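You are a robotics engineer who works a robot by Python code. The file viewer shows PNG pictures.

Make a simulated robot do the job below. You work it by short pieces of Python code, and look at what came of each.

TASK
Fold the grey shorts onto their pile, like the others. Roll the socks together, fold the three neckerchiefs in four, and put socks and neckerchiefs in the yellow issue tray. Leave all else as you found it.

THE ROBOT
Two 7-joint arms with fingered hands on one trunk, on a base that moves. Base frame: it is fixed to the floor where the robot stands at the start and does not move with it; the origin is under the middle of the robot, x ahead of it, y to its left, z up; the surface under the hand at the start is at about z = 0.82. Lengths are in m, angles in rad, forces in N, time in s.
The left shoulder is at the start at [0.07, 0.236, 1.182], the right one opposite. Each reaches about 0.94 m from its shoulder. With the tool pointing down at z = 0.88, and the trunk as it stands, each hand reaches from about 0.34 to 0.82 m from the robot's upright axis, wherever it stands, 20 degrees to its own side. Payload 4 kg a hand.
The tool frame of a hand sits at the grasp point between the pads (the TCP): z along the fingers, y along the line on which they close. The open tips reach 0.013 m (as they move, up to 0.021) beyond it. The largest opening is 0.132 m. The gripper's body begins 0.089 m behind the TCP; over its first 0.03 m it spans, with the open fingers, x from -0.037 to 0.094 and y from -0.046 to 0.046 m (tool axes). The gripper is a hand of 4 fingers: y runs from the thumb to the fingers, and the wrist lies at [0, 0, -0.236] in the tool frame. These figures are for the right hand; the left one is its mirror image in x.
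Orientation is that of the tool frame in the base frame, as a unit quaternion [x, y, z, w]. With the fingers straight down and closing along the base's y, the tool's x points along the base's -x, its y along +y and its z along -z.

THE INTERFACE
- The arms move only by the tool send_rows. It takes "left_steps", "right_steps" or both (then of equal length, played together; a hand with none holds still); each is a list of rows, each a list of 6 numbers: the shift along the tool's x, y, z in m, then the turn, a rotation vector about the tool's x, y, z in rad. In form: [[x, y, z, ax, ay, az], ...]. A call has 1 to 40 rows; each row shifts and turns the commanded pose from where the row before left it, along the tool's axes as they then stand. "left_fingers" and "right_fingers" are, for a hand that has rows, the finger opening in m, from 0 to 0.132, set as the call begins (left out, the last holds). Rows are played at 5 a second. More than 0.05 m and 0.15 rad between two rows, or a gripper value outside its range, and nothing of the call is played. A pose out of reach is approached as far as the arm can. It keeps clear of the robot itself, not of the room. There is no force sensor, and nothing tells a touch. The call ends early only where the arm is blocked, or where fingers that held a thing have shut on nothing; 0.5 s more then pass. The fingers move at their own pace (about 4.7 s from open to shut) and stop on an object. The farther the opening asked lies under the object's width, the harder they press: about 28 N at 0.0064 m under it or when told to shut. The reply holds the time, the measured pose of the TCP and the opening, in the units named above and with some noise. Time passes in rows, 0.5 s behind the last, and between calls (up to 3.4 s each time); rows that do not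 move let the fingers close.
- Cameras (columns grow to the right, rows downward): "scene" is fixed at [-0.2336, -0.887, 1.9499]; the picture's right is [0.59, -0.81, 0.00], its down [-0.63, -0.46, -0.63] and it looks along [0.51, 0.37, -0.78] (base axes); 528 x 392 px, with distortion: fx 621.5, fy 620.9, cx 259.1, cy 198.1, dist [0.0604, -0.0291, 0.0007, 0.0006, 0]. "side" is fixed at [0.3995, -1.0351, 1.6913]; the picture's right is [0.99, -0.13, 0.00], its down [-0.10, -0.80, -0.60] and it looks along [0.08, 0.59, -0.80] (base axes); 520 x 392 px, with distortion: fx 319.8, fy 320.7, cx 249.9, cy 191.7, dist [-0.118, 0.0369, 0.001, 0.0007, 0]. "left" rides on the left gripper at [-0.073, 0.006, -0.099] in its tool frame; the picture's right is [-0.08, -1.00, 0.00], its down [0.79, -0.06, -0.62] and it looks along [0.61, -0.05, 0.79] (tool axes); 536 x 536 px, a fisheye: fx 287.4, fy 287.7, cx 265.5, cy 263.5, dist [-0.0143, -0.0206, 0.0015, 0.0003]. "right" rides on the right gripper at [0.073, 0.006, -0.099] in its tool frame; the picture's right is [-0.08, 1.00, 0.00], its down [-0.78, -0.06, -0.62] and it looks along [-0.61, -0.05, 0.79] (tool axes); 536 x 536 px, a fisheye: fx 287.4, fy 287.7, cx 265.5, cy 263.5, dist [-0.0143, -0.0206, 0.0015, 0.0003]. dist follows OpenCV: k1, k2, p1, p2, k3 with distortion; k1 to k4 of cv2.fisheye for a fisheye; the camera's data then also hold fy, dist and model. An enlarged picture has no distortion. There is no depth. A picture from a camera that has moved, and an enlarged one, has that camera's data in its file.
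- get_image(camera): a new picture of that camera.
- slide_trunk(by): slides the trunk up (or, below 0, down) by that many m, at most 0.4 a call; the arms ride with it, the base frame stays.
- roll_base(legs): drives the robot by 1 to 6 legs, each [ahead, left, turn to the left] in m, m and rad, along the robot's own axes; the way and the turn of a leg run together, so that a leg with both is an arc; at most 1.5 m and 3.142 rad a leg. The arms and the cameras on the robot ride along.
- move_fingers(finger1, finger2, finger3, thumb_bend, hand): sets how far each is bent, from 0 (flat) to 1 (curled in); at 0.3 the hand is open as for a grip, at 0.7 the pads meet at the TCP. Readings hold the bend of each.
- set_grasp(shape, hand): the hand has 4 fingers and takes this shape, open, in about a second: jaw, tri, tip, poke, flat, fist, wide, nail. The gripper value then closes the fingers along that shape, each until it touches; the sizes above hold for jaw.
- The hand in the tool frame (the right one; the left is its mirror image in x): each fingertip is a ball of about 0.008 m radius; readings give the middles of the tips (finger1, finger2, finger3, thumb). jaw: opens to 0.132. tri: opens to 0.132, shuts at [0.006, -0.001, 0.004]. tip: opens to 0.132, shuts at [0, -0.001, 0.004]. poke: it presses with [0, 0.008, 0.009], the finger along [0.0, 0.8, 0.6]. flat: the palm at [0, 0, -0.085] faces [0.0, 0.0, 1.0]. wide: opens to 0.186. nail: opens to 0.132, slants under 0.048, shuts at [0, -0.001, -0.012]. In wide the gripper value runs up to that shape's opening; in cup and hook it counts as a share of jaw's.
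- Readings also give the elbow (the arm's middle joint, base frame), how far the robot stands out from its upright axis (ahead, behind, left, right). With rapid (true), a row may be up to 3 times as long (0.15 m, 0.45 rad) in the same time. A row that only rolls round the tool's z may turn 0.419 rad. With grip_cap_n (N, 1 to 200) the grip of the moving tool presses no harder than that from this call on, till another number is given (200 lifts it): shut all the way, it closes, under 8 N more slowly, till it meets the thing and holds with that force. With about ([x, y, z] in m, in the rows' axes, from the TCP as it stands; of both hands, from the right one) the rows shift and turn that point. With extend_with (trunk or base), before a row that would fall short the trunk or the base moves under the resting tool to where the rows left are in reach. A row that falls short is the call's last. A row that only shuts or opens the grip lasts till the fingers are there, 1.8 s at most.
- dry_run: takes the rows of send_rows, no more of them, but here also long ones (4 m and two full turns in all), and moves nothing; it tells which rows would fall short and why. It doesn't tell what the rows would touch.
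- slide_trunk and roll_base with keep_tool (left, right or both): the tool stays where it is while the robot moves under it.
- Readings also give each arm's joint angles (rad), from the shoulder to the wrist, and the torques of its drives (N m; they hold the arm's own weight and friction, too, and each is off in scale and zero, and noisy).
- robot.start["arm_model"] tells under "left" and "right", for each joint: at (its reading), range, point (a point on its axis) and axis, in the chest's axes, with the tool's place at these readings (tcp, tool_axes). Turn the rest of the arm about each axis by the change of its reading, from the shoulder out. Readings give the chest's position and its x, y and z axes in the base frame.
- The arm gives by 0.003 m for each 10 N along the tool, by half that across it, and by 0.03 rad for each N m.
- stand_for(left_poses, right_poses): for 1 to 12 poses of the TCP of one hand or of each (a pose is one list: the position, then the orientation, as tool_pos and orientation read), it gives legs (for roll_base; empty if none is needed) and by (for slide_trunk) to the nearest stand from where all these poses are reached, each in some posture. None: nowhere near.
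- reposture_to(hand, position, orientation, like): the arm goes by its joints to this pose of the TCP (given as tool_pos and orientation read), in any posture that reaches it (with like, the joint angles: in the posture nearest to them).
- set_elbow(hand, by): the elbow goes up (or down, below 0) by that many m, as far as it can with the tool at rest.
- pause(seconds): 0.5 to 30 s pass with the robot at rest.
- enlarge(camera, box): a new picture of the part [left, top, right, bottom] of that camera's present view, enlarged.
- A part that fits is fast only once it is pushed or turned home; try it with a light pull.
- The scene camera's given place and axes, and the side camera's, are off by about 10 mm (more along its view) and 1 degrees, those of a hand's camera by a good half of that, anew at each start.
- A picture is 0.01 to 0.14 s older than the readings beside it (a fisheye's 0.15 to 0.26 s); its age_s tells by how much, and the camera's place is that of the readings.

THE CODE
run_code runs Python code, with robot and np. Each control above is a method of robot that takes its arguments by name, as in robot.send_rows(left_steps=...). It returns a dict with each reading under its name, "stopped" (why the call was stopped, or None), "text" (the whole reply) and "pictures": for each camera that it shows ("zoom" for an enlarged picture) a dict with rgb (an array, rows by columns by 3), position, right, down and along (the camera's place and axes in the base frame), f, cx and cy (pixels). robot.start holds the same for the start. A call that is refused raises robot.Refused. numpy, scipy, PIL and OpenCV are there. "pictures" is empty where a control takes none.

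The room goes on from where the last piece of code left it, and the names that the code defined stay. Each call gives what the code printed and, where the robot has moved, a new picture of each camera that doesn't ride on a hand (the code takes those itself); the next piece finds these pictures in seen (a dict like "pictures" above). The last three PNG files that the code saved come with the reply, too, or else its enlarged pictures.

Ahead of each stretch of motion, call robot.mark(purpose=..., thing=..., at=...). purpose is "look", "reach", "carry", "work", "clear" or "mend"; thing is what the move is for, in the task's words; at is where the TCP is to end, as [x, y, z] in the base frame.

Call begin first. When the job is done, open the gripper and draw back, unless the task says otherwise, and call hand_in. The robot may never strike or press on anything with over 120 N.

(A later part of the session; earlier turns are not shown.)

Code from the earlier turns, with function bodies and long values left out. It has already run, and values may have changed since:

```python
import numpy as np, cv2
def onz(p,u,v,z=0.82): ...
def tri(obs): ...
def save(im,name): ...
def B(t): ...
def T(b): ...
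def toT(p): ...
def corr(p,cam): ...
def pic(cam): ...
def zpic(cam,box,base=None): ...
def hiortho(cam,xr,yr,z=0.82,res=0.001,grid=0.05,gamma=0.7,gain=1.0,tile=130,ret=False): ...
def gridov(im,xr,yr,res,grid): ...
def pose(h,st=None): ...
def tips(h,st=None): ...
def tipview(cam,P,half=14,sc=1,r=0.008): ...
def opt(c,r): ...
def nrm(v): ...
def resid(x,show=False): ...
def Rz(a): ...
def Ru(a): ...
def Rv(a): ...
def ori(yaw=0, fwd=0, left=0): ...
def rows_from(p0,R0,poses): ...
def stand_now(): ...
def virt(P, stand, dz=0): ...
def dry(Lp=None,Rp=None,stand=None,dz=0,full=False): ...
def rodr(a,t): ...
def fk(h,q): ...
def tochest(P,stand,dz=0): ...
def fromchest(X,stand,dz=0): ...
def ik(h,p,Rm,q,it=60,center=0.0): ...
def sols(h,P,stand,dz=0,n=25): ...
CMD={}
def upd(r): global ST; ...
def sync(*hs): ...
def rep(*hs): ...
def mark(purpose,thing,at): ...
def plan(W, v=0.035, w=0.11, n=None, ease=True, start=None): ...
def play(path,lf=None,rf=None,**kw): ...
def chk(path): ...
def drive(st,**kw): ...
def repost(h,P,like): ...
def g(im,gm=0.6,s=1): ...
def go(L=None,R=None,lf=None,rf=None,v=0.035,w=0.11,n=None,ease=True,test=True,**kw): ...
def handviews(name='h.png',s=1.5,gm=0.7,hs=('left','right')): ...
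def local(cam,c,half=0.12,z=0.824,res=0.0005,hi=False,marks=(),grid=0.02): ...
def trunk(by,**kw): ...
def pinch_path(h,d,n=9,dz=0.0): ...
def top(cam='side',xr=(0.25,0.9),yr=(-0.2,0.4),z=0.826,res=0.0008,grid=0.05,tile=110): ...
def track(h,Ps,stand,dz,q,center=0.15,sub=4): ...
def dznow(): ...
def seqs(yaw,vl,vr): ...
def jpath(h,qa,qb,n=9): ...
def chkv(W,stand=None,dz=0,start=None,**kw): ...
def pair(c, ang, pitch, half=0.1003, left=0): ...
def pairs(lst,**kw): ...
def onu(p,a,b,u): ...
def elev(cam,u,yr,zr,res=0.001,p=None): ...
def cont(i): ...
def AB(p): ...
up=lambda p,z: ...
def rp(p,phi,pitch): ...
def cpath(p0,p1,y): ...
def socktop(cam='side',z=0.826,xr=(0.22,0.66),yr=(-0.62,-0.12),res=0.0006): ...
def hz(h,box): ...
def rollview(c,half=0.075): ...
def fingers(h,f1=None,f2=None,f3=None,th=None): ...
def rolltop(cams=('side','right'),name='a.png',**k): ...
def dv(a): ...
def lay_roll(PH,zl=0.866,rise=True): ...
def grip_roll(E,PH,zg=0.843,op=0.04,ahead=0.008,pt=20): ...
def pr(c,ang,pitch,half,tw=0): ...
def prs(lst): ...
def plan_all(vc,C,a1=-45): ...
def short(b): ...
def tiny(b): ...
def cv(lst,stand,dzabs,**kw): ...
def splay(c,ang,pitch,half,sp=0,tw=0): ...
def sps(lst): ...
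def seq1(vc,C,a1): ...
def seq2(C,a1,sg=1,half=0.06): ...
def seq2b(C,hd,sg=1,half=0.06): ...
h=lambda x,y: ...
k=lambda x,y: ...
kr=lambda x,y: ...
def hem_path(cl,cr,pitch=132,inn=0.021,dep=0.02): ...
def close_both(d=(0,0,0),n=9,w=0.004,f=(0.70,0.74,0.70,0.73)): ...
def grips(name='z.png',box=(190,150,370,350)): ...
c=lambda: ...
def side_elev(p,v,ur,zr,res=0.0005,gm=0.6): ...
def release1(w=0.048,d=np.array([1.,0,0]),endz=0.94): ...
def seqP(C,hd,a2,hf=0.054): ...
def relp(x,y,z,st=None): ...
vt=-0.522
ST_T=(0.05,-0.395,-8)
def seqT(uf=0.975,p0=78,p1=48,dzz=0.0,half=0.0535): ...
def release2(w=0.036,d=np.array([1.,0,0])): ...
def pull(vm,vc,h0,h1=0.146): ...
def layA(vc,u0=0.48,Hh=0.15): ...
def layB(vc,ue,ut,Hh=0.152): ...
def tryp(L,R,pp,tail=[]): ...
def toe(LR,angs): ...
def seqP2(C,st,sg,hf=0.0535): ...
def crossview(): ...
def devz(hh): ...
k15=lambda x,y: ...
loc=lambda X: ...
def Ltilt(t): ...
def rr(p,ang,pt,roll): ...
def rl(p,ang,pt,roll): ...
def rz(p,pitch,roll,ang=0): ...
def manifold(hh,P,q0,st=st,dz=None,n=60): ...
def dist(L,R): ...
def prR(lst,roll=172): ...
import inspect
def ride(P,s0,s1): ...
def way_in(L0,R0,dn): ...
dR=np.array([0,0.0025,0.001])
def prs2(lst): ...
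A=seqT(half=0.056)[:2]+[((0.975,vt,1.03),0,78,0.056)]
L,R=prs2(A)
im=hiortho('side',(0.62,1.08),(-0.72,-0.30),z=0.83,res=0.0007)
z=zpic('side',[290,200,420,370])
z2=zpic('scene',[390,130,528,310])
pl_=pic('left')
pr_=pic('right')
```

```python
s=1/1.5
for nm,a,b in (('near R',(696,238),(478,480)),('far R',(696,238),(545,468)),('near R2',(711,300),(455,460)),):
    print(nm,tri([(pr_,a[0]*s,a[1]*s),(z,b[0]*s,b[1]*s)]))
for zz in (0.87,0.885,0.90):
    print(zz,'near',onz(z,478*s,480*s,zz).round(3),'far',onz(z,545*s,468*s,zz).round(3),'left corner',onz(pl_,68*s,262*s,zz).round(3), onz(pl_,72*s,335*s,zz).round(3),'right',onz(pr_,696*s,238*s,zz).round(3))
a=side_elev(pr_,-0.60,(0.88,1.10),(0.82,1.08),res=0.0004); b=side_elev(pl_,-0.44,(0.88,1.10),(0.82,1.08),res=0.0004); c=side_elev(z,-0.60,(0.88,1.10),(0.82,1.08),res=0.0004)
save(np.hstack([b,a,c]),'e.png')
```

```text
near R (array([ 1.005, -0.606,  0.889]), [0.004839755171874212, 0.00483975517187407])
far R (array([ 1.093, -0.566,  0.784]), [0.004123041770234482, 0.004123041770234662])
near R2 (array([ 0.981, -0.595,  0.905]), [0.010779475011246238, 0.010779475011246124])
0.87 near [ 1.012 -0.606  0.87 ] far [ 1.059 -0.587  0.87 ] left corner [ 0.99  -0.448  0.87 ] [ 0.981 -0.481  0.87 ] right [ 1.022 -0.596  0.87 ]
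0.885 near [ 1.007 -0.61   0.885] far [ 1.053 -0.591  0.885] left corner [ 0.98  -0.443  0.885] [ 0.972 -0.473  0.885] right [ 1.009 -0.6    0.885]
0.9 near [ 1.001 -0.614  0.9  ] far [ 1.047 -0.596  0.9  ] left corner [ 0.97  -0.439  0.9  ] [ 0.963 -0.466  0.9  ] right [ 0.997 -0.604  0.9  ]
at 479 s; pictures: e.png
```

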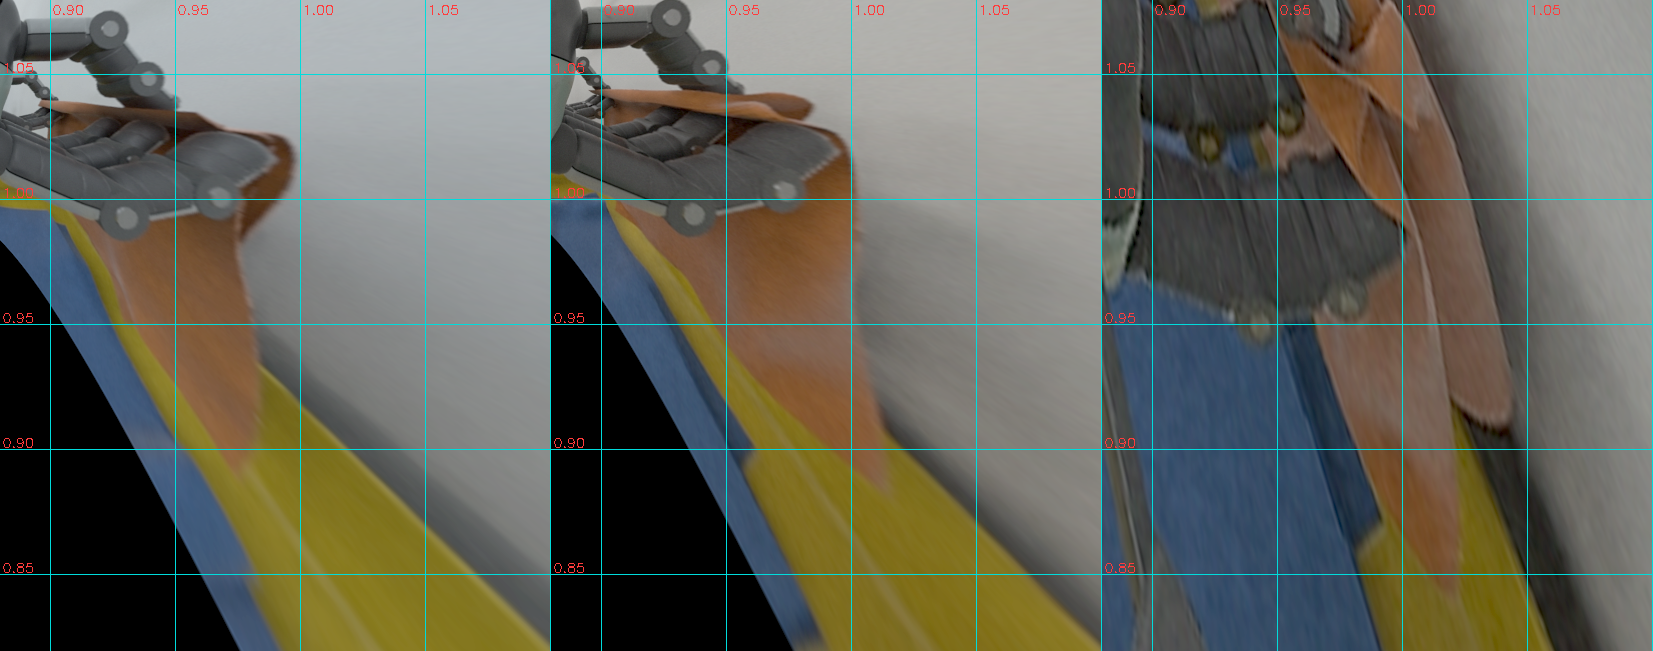

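```python
S1=[((0.945,vt,1.037),0,76,0.056),((0.932,vt,1.025),0,75,0.056),((0.945,vt,1.003),0,75,0.056),((0.985,vt,0.992),0,76,0.056)]
L,R=prs2(S1)
r=go(L,R,v=0.014,w=0.08); rep()
z=zpic('side',[290,200,420,370]); save(g(z['rgb'],0.7,1.5),'s.png')
pl_=pic('left'); pr_=pic('right')
a=side_elev(pr_,-0.60,(0.88,1.10),(0.80,1.06),res=0.0004); b=side_elev(pl_,-0.44,(0.88,1.10),(0.80,1.06),res=0.0004); c=side_elev(z,-0.60,(0.88,1.10),(0.80,1.06),res=0.0004)
save(np.hstack([b,a,c]),'e.png')
```

```text
left p [ 0.983 -0.467  0.99 ] dev [ 0.9 -0.6 -0.6] rot [-0.003  0.006  0.004] w 0.0153 q [ 1.58 -0.06 -2.2   0.69 -0.41 -0.66 -0.66] elb [ 0.49 -0.27  1.19]
right p [ 0.988 -0.576  0.994] dev [0.4 2.  0.5] rot [0.    0.001 0.003] w 0.0155 q [ 1.55  0.06 -2.16  0.7  -0.08 -0.41 -0.96] elb [ 0.43 -0.68  1.18]
at 482 s; pictures: scene, side, s.png, e.png
```

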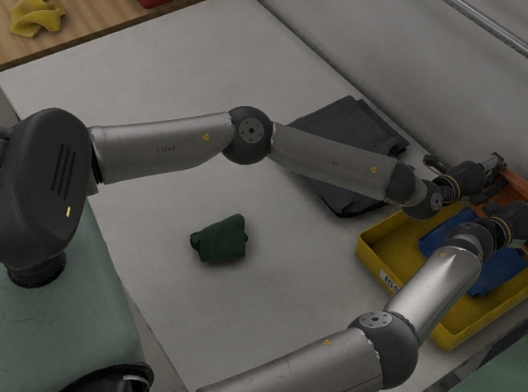

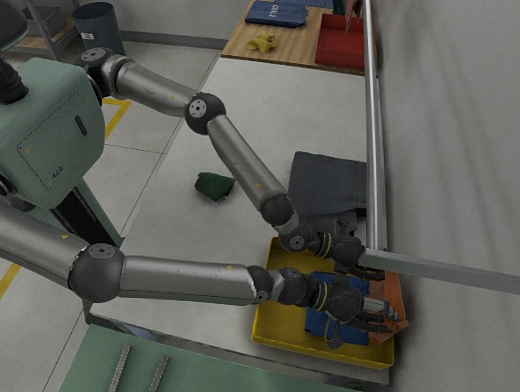

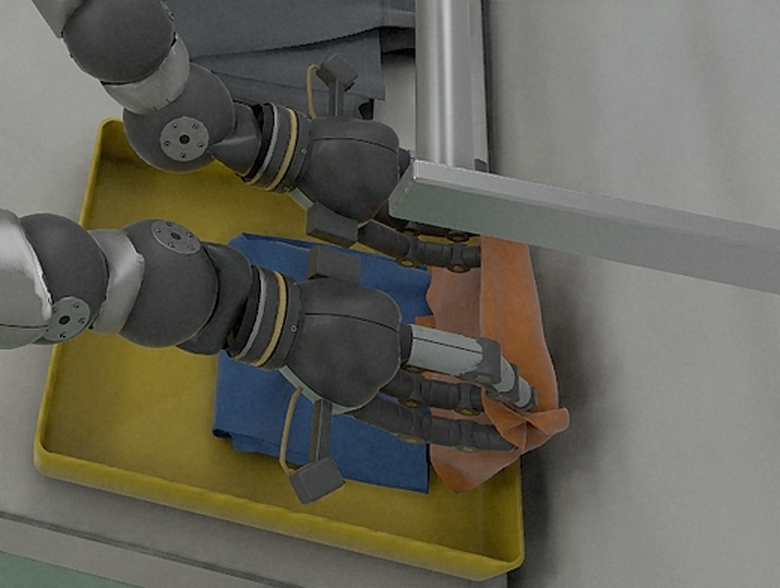

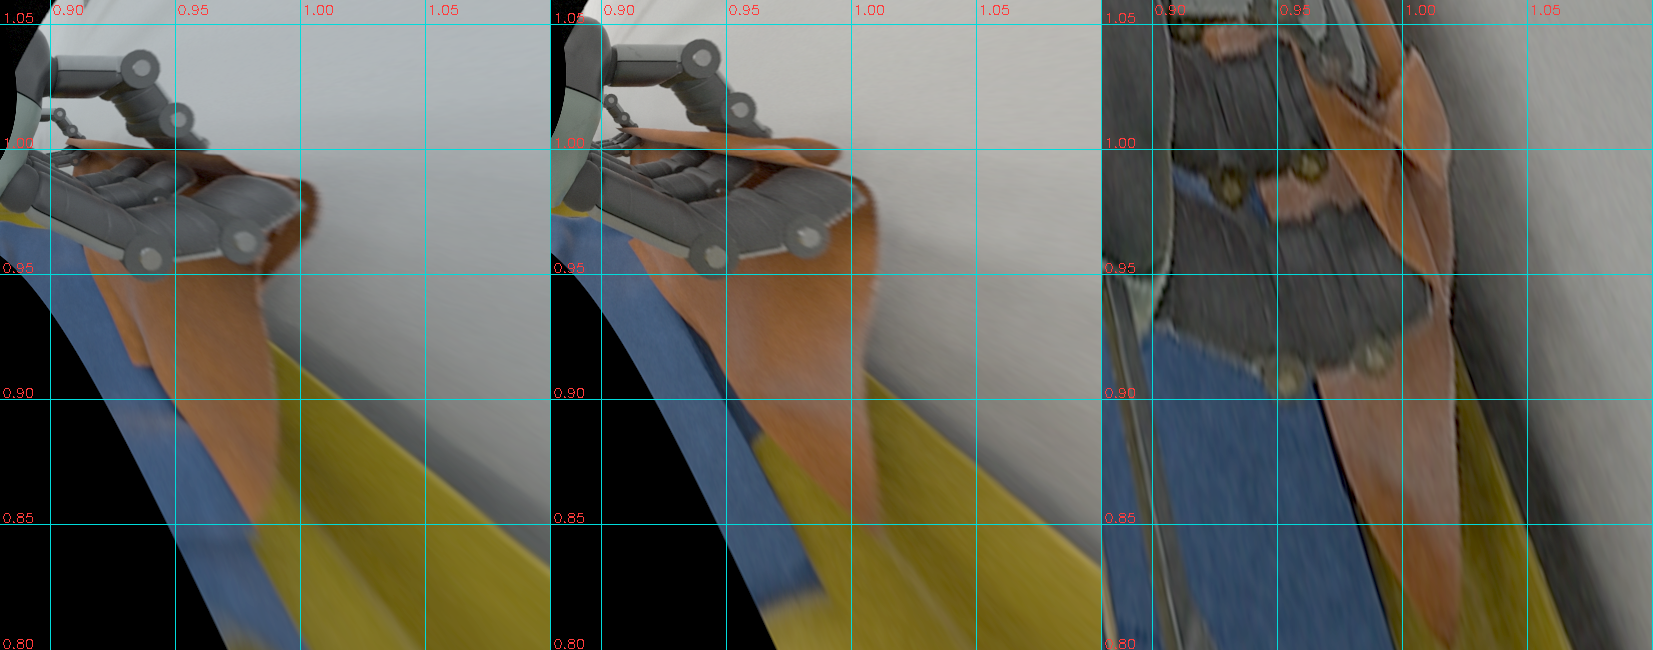

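```python
S2=[((0.997,vt,0.984),0,76,0.056),((0.983,vt,0.972),0,76,0.056),((0.946,vt,0.950),0,72,0.056),((0.906,vt,0.915),0,63,0.056),((0.875,vt,0.886),0,53,0.056),((0.858,vt,0.870),0,48,0.056)]
L,R=prs2(S2)
r=go(L,R,v=0.014,w=0.06); rep()
z=zpic('side',[270,220,410,380]); save(g(z['rgb'],0.7,1.5),'s.png')
handviews('h.png')
im=hiortho('side',(0.62,1.08),(-0.72,-0.30),z=0.84,res=0.0007); save(im,'a.png')
```

```text
left p [ 0.856 -0.466  0.869] dev [ 0.5 -0.4 -0.4] rot [0.002 0.003 0.001] w 0.0151 q [ 1.52  0.1  -1.88  1.04 -0.85 -0.63 -0.58] elb [ 0.5  -0.22  1.18]
right p [ 0.861 -0.577  0.872] dev [0.9 0.7 0.5] rot [0.001 0.001 0.001] w 0.0155 q [ 1.6   0.24 -2.05  1.13 -0.55 -0.39 -0.83] elb [ 0.42 -0.74  1.2 ]
at 485 s; pictures: scene, side, s.png, h.png, a.png
```

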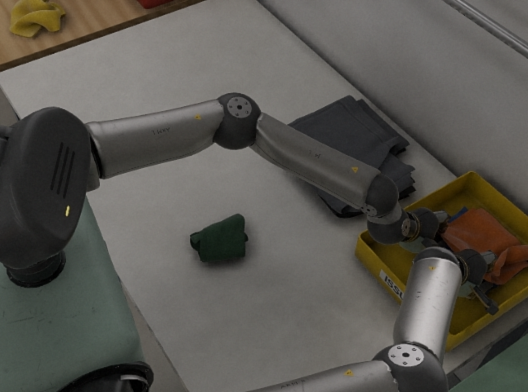

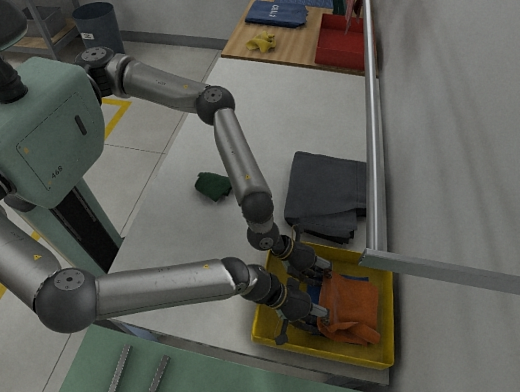

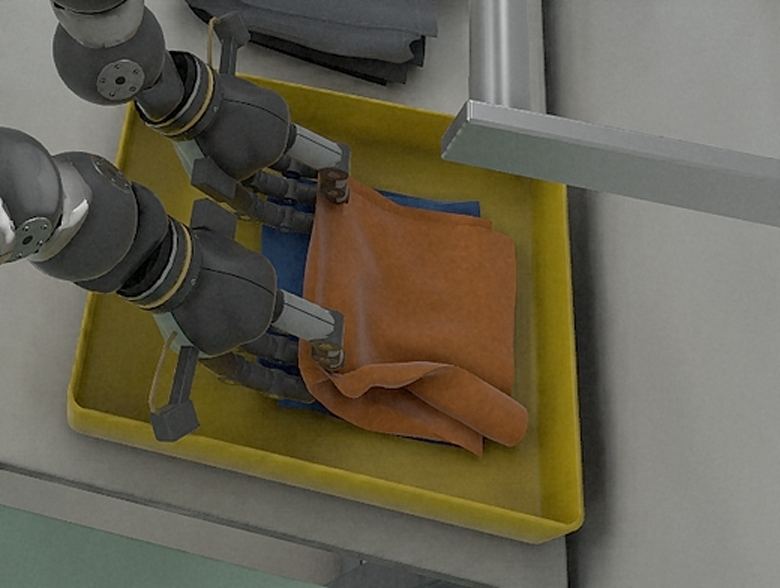

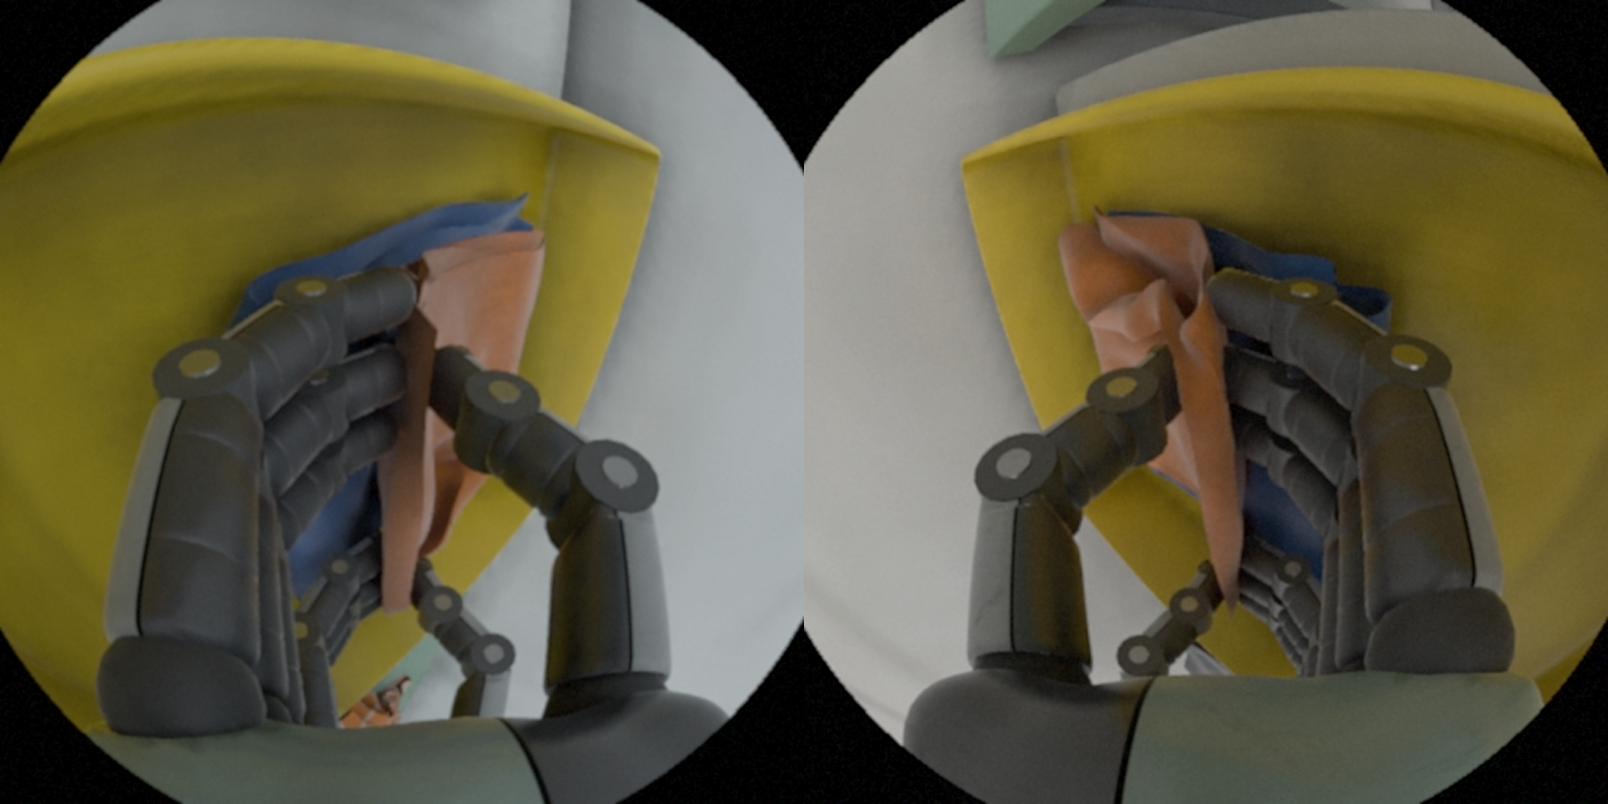

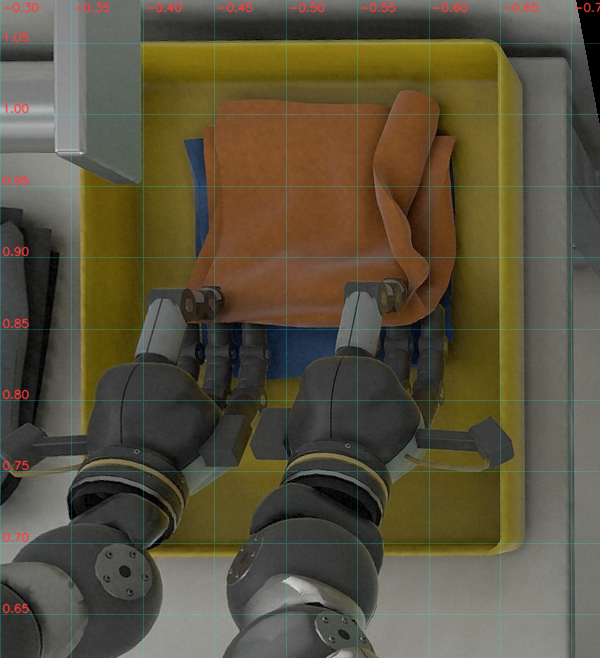

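```python
L,R=prs2([((0.846,vt,0.868),0,47,0.056)])
r=go(L,R,n=3); rep()
z=zpic('side',[290,250,400,370]); save(g(z['rgb'],0.7,1.5),'s.png')
z2=zpic('scene',[420,180,528,310]); save(g(z2['rgb'],0.7,1.5),'c.png')
grips('z.png',box=(150,110,400,350))
```

```text
left p [ 0.844 -0.466  0.867] dev [ 0.7 -0.2 -0.2] rot [-0.001 -0.002 -0.001] w 0.0151 q [ 1.52  0.11 -1.87  1.09 -0.88 -0.65 -0.55] elb [ 0.5  -0.21  1.18]
right p [ 0.849 -0.577  0.87 ] dev [0.9 1.  0.7] rot [-0.001 -0.004  0.001] w 0.0155 q [ 1.6   0.26 -2.05  1.19 -0.56 -0.41 -0.82] elb [ 0.42 -0.75  1.21]
at 486 s; pictures: scene, side, s.png, c.png, z.png
```

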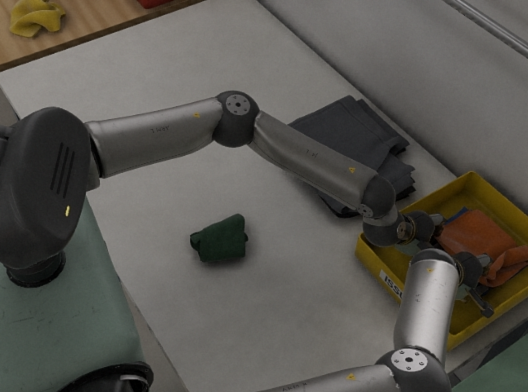

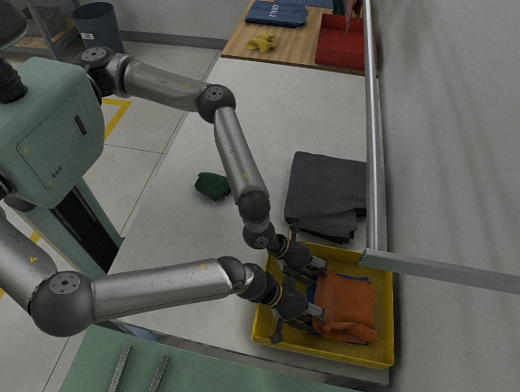

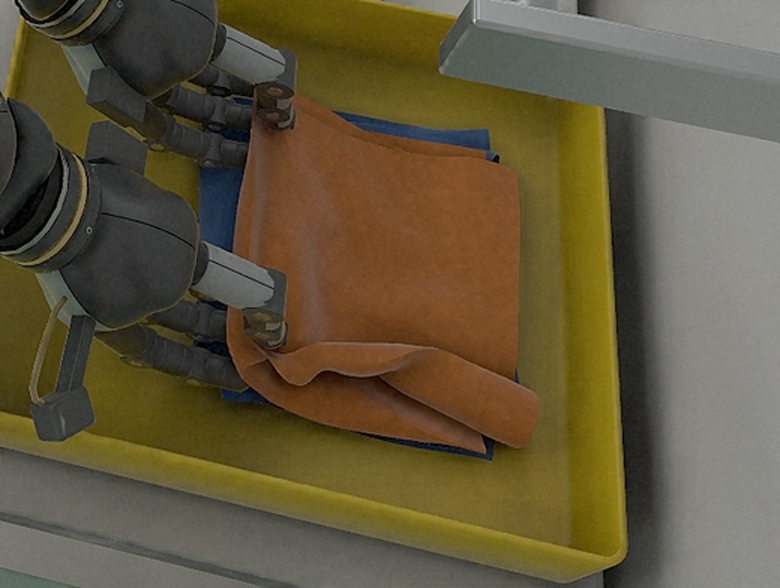

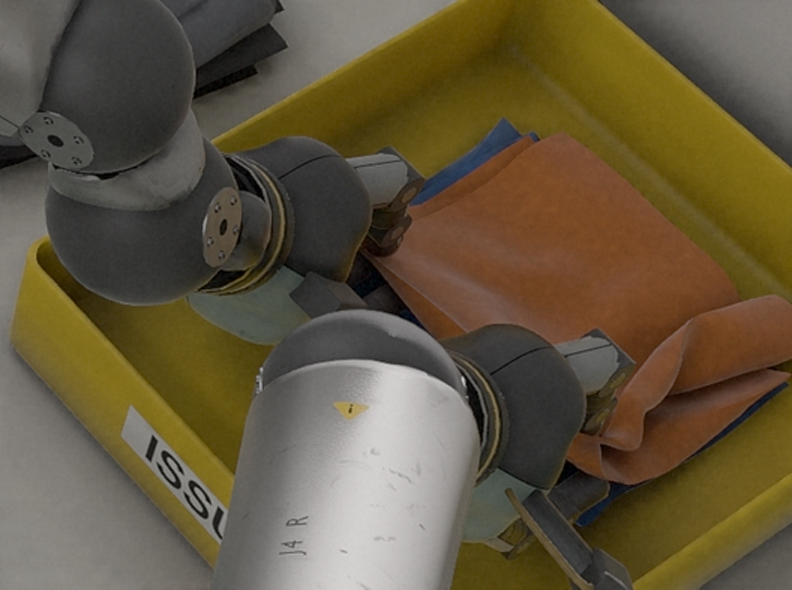

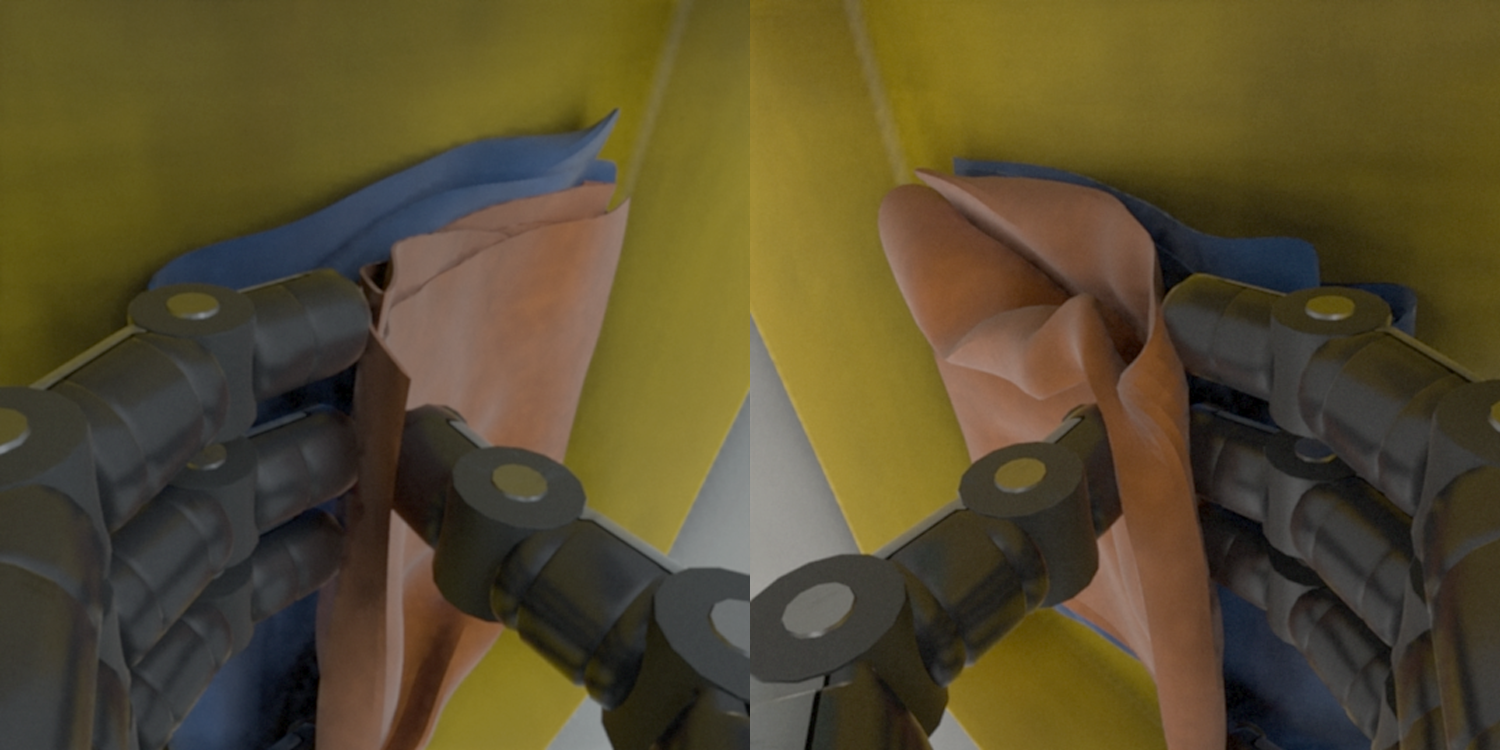

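```python
mark('clear','orange neckerchief',CMD['right'][0]+[-0.058,0,0.11])
r=release2(); rep()
z=zpic('side',[290,250,400,370]); save(g(z['rgb'],0.7,1.5),'s.png')
handviews('h.png')
im=hiortho('side',(0.62,1.08),(-0.72,-0.30),z=0.84,res=0.0007); save(im,'a.png')
```

```text
left p [ 0.786 -0.466  0.977] dev [0.9 0.2 0.3] rot [-0.    -0.004 -0.001] w 0.0373 q [ 1.68  0.19 -1.72  1.41 -1.26 -0.68 -0.28] elb [ 0.5  -0.19  1.24]
right p [ 0.79  -0.578  0.98 ] dev [0.  0.  1.4] rot [-0.002  0.     0.003] w 0.0353 q [ 1.82  0.42 -1.95  1.56 -0.83 -0.45 -0.64] elb [ 0.39 -0.8   1.28]
at 490 s; pictures: scene, side, s.png, h.png, a.png
```

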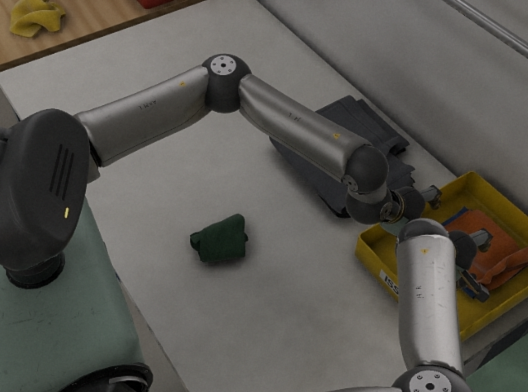

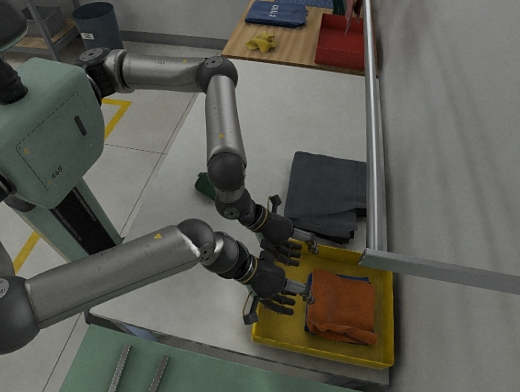

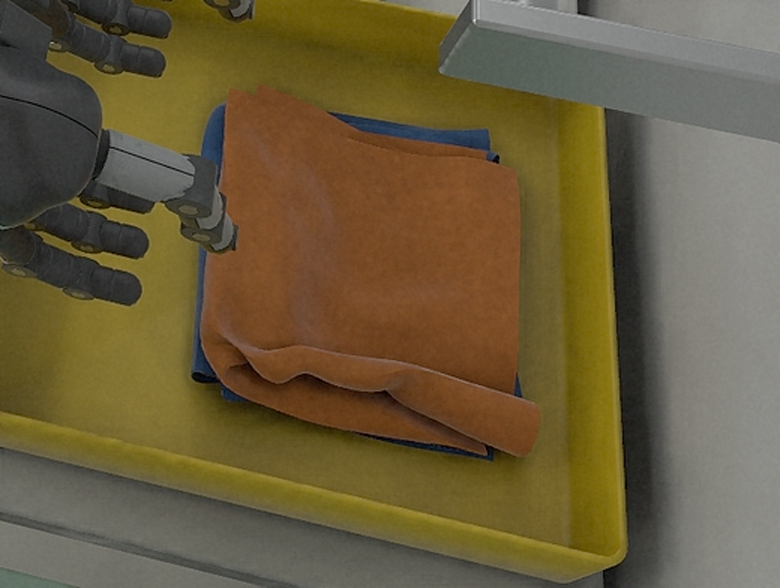

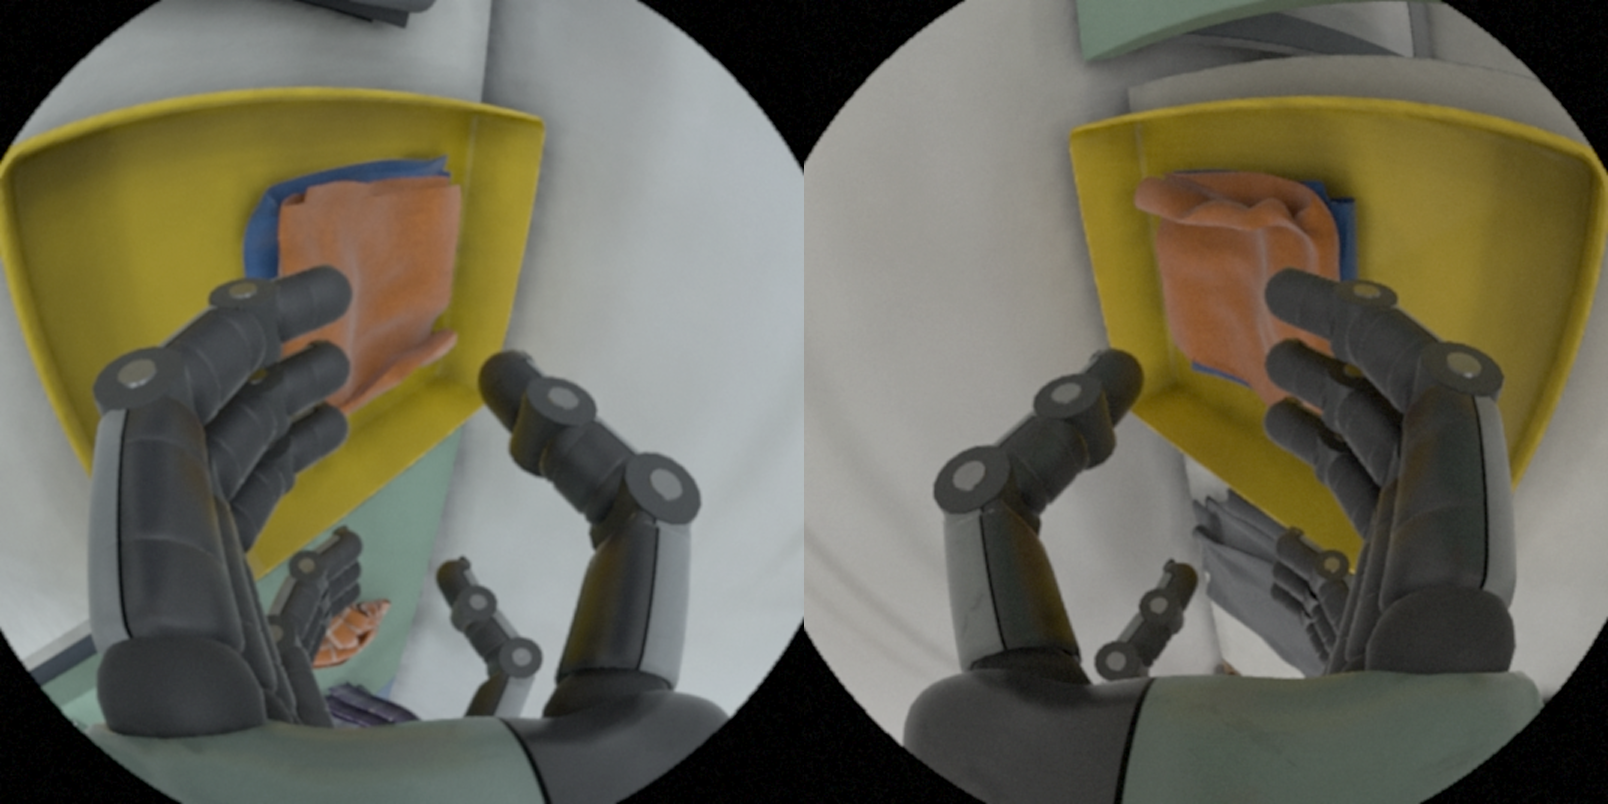

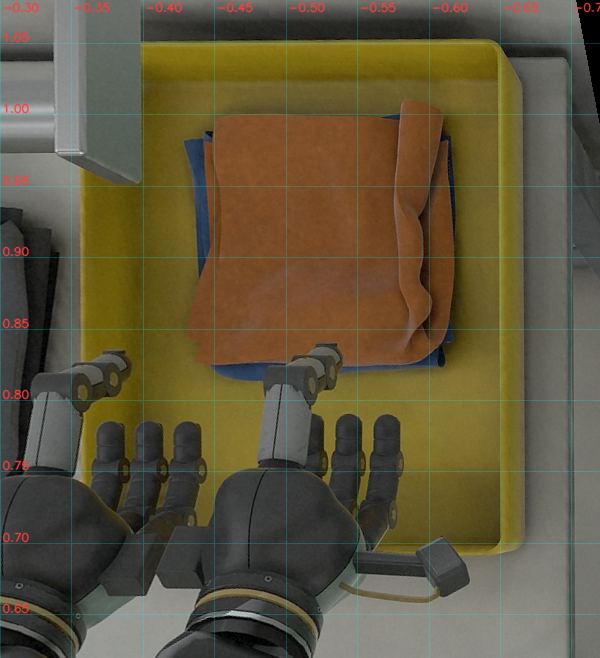

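```python
zr_=hz('right',[205,95,385,245]); zl_=hz('left',[170,150,330,300])
save(np.hstack([g(zl_['rgb'],0.7,1.4),g(cv2.resize(zr_['rgb'],(zr_['rgb'].shape[1],zr_['rgb'].shape[0])),0.7,1.4)]) if zl_['rgb'].shape[0]==zr_['rgb'].shape[0] else g(zr_['rgb'],0.7,1.4),'z.png')
z2=zpic('scene',[430,190,528,310]); save(g(z2['rgb'],0.7,1.5),'c.png')
print(zr_['rgb'].shape,z['rgb'].shape,z2['rgb'].shape)
```

```text
(536, 536, 3) (392, 520, 3) (393, 528, 3)
at 490 s; pictures: z.png, c.png
```

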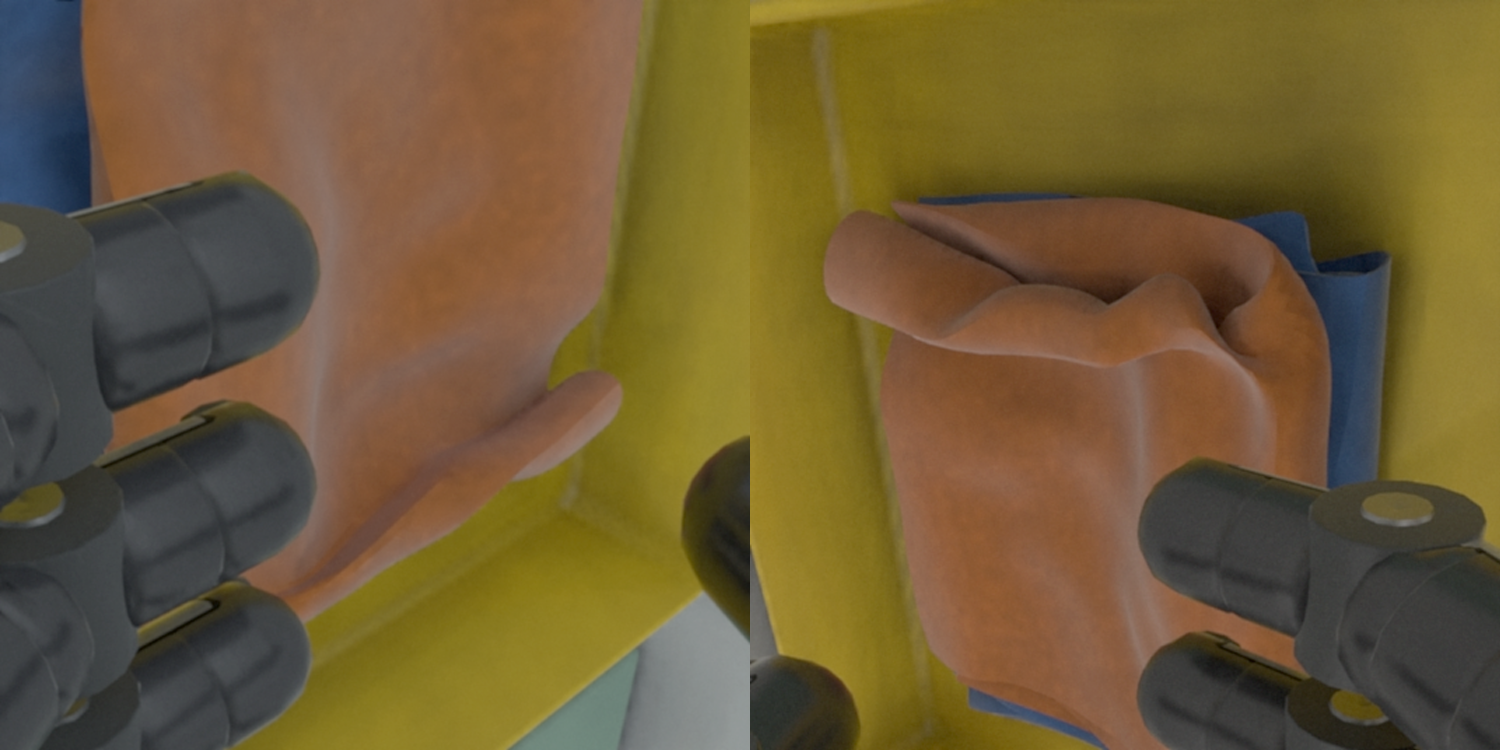

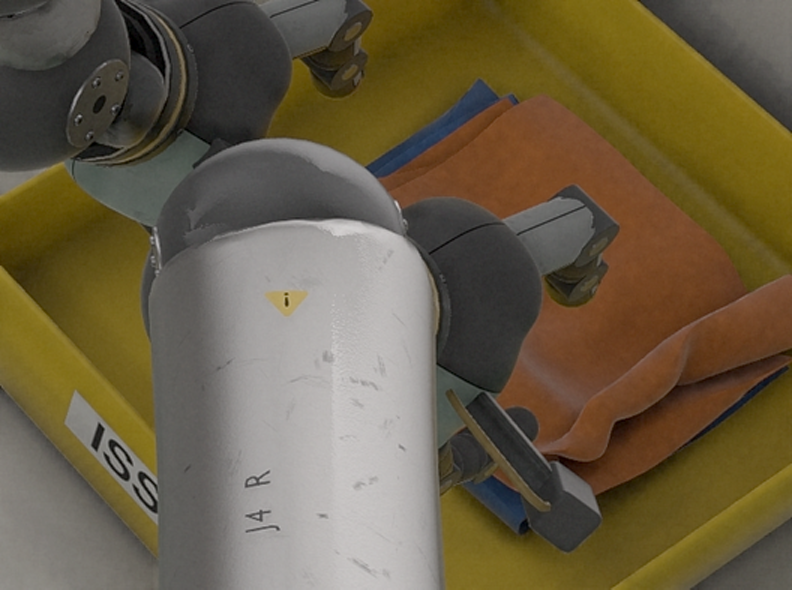

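```python
a=1/1.4;s=1/1.5
for nm,p1,p2 in (('bead far end top',(828-750,265),(537,415)),('bead kink',(1180-750,278),(283,382)),('bead mid',(1020-750,285),(388,390)),('bead top',(1110-750,362),(320,347)),('lower flap corner',(893-750,204),(487,454)),('blue corner',(920-750,198),(492,460))):
    X,e=tri([(zr_,p1[0]*a,p1[1]*a),(z,p2[0]*s,p2[1]*s)]); print(nm,X.round(3),np.round(e,4))
print('far end L-R',tri([(zr_,(828-750)*a,265*a),(zl_,618*a,385*a)]))
print('top L-R',tri([(zr_,(950-750)*a,345*a),(zl_,450*a,458*a)]))
print('far left corner top flap',tri([(pic('left'),460*s,185*s),(z,517*s,168*s)]))
```

```text
bead far end top [ 1.004 -0.588  0.853] [0.003 0.003]
bead kink [ 0.873 -0.597  0.841] [0.004 0.004]
bead mid [ 0.929 -0.589  0.84 ] [0.004 0.004]
bead top [ 0.89  -0.576  0.848] [0.004 0.004]
lower flap corner [ 0.983 -0.607  0.84 ] [0.005 0.005]
blue corner [ 0.99  -0.606  0.824] [0.005 0.005]
far end L-R (array([ 1.002, -0.586,  0.856]), [0.0006997757108711223, 0.0006997757108713036])
top L-R (array([ 0.924, -0.576,  0.865]), [0.006284471293610683, 0.00628447129361056])
far left corner top flap (array([ 0.998, -0.451,  0.843]), [0.0008013599893835938, 0.0008013599893836194])
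at 490 s; pictures: none, as the robot has not moved
```

```python
mark('reach','red neckerchief',[0.80,0.22,1.21])
s0=stand_now()
L,R=prs([(relp(0.68,0,1.07),s0[2],80,0.136)])
r=go(L,R,0.06,0.06,v=0.04,w=0.13); rep()
drive((-0.075,0.355,0)); rep()
handviews('h.png')
```

```text
left p [ 0.744 -0.353  1.071] dev [0.9 1.6 0.8] rot [ 0.002  0.001 -0.   ] w 0.0592 q [ 1.99  0.6  -2.19  2.12 -0.66 -1.26 -0.42] elb [ 0.46 -0.04  1.31]
right p [ 0.706 -0.624  1.071] dev [0.4 0.1 0.5] rot [0.004 0.001 0.   ] w 0.059 q [ 1.95  0.62 -2.15  2.11 -0.6  -1.27 -0.52] elb [ 0.34 -0.86  1.3 ]
stand [-0.07   0.353 -0.255]
left p [0.609 0.492 1.07 ] dev [0. 0. 0.] rot [0. 0. 0.] w 0.0592 q [ 1.98  0.6  -2.18  2.12 -0.67 -1.26 -0.42] elb [0.28 0.76 1.31]
right p [0.609 0.22  1.07 ] dev [0. 0. 0.] rot [0. 0. 0.] w 0.059 q [ 1.95  0.62 -2.15  2.12 -0.6  -1.27 -0.52] elb [ 0.28 -0.06  1.3 ]
at 496 s; pictures: scene, side, h.png
```

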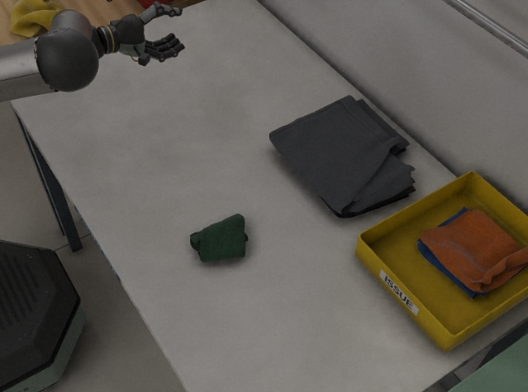

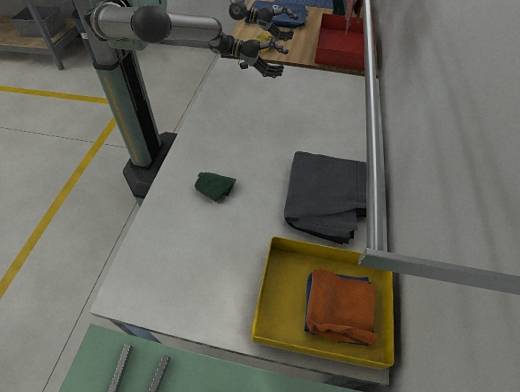

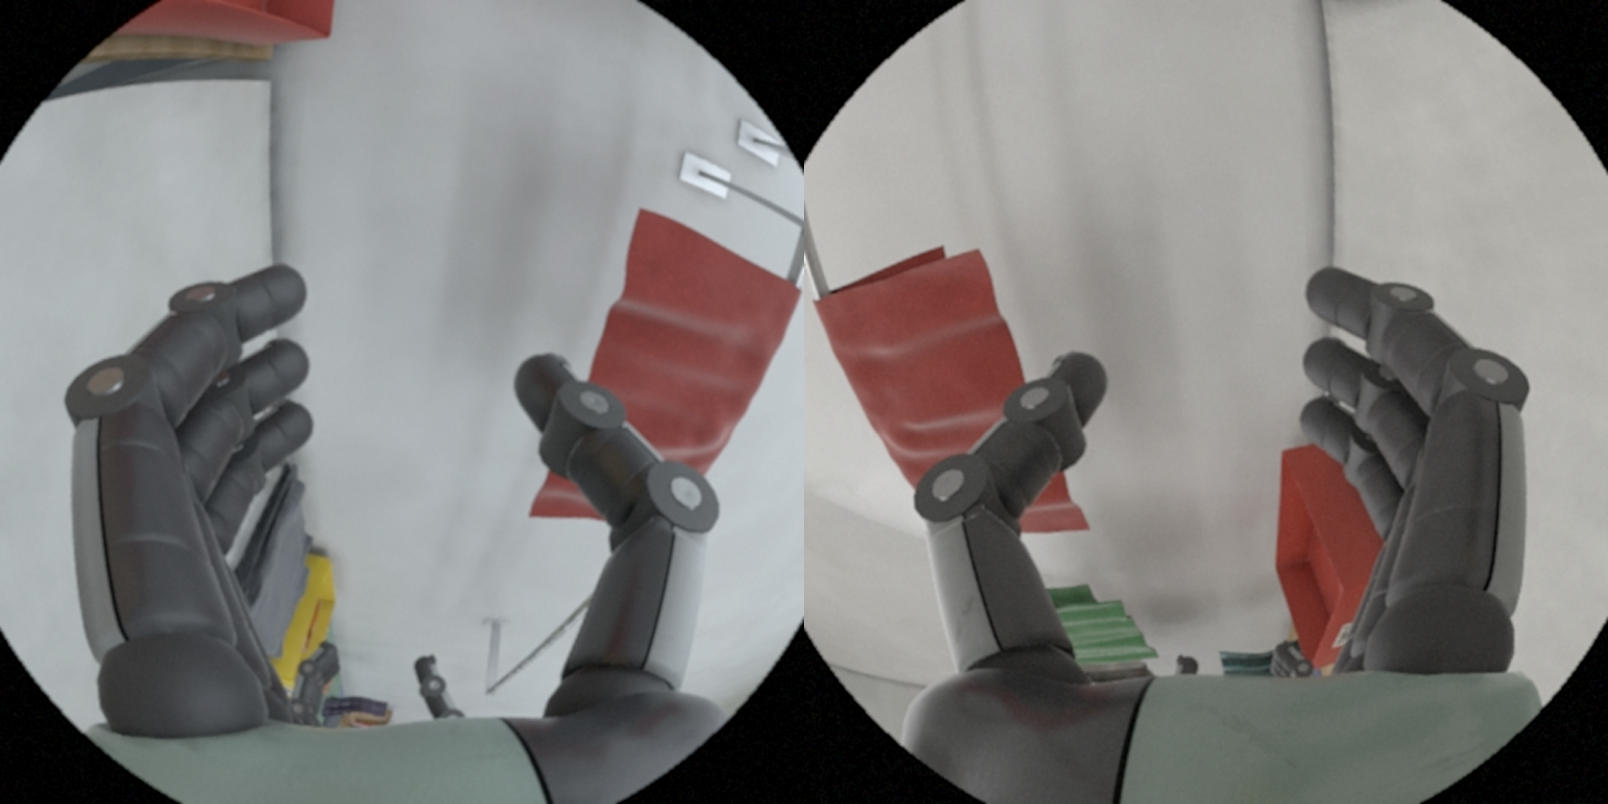

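```python
pl_=pic('left'); pr_=pic('right')
print(k(640,209),kr(1088,529))
cl,e1=tri([(pl_,*k(640,209)),(pr_,*kr(1088,529))]); cr,e2=tri([(pl_,*k(529,516)),(pr_,*kr(979,251))])
print(cl.round(4),e1,cr.round(4),e2)
cl=cl+[0.009,0,0]; cr=cr+[0.009,0,0]
L,R=hem_path(cl,cr,pitch=130,dep=0.022)
print([p.round(3) for p,_ in L],[p.round(3) for p,_ in R])
print(tiny(chk(plan({'left':L,'right':R}))))
zl_=hz('left',[330,110,530,310]); zr_=hz('right',[0,120,200,320]); save(np.hstack([g(zl_['rgb'],0.7,1.4),g(zr_['rgb'],0.7,1.4)]),'z.png')
```

```text
(426.5, 139.16666666666666) (189.16666666666666, 352.5)
[0.792 0.53  1.194] [0.0010993397248751364, 0.00109933972487508] [0.791 0.214 1.195] [0.0001383262622117456, 0.00013832626221167344]
[array([0.701, 0.509, 1.121]), array([0.771, 0.509, 1.176]), array([0.801, 0.509, 1.216])] [array([0.701, 0.235, 1.122]), array([0.771, 0.235, 1.177]), array([0.801, 0.235, 1.217])]
['OK']
at 496 s; pictures: scene, side, z.png
```

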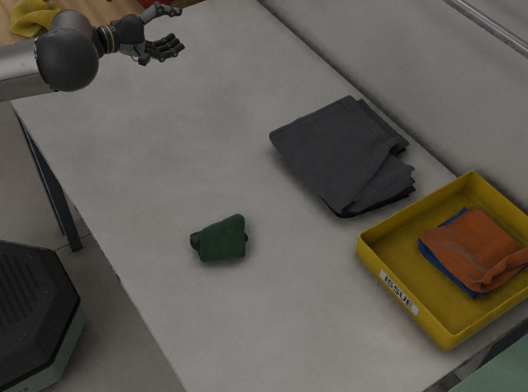

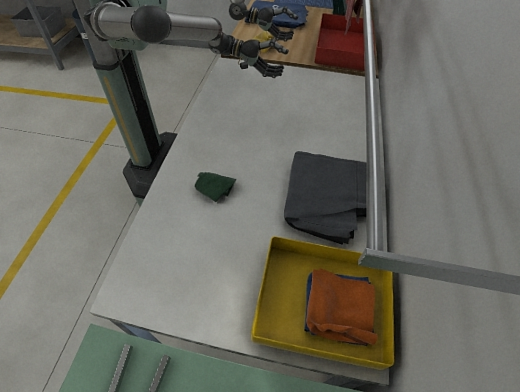

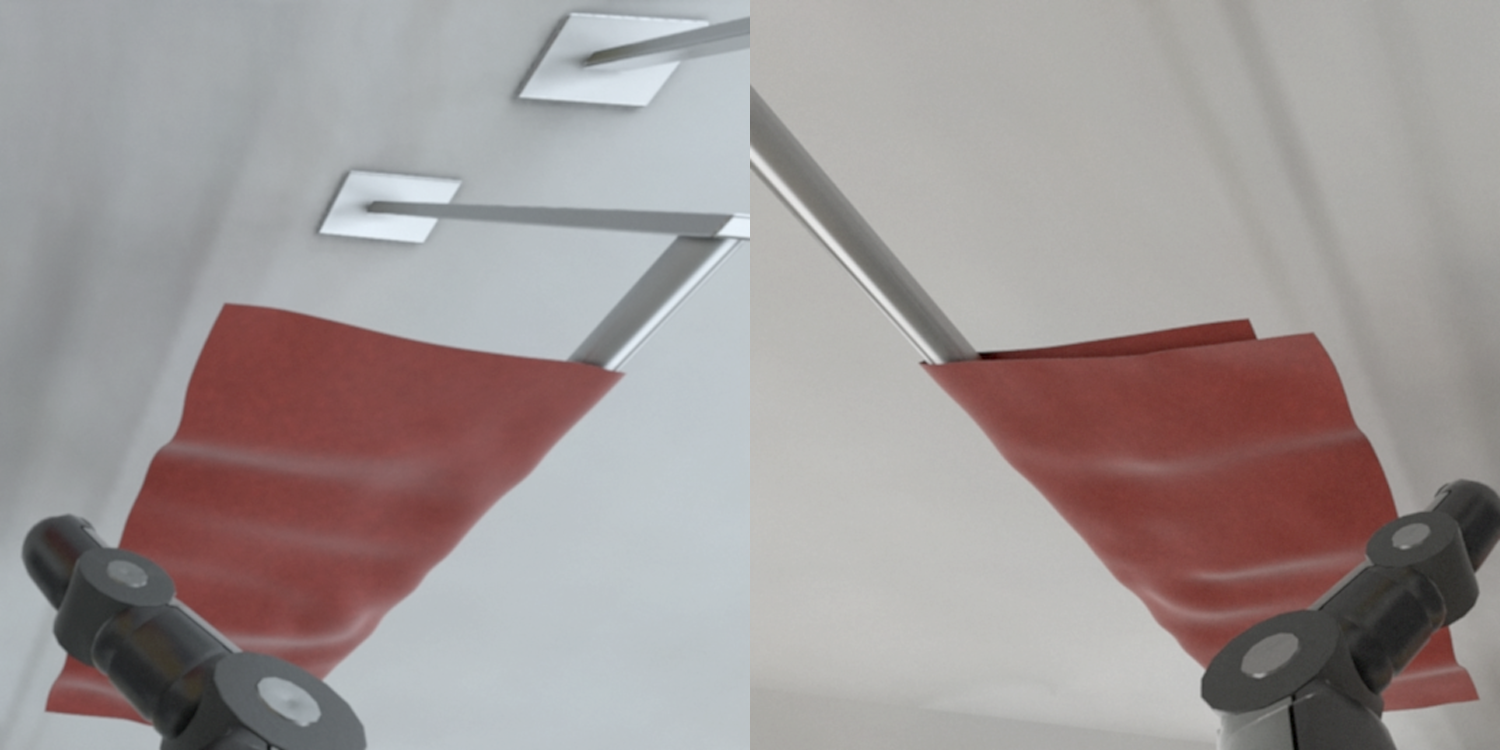

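```python
mark('reach','red neckerchief',R[-1][0])
r=go(L,R,0.05,0.05,v=0.03,w=0.12); rep()
handviews('h.png'); grips('z.png',box=(150,110,400,360))
```

```text
left p [0.802 0.509 1.216] dev [ 0.1 -0.3  0.4] rot [-0.     0.003 -0.004] w 0.0504 q [ 1.18  0.26 -1.43  0.86  1.06 -0.18 -2.15] elb [0.32 0.65 1.08]
right p [0.801 0.235 1.217] dev [ 0.  -0.1 -0.3] rot [ 0.004 -0.002  0.001] w 0.0497 q [ 1.21  0.18 -1.51  0.78  1.1  -0.24 -2.13] elb [0.33 0.09 1.09]
at 504 s; pictures: scene, side, h.png, z.png
```

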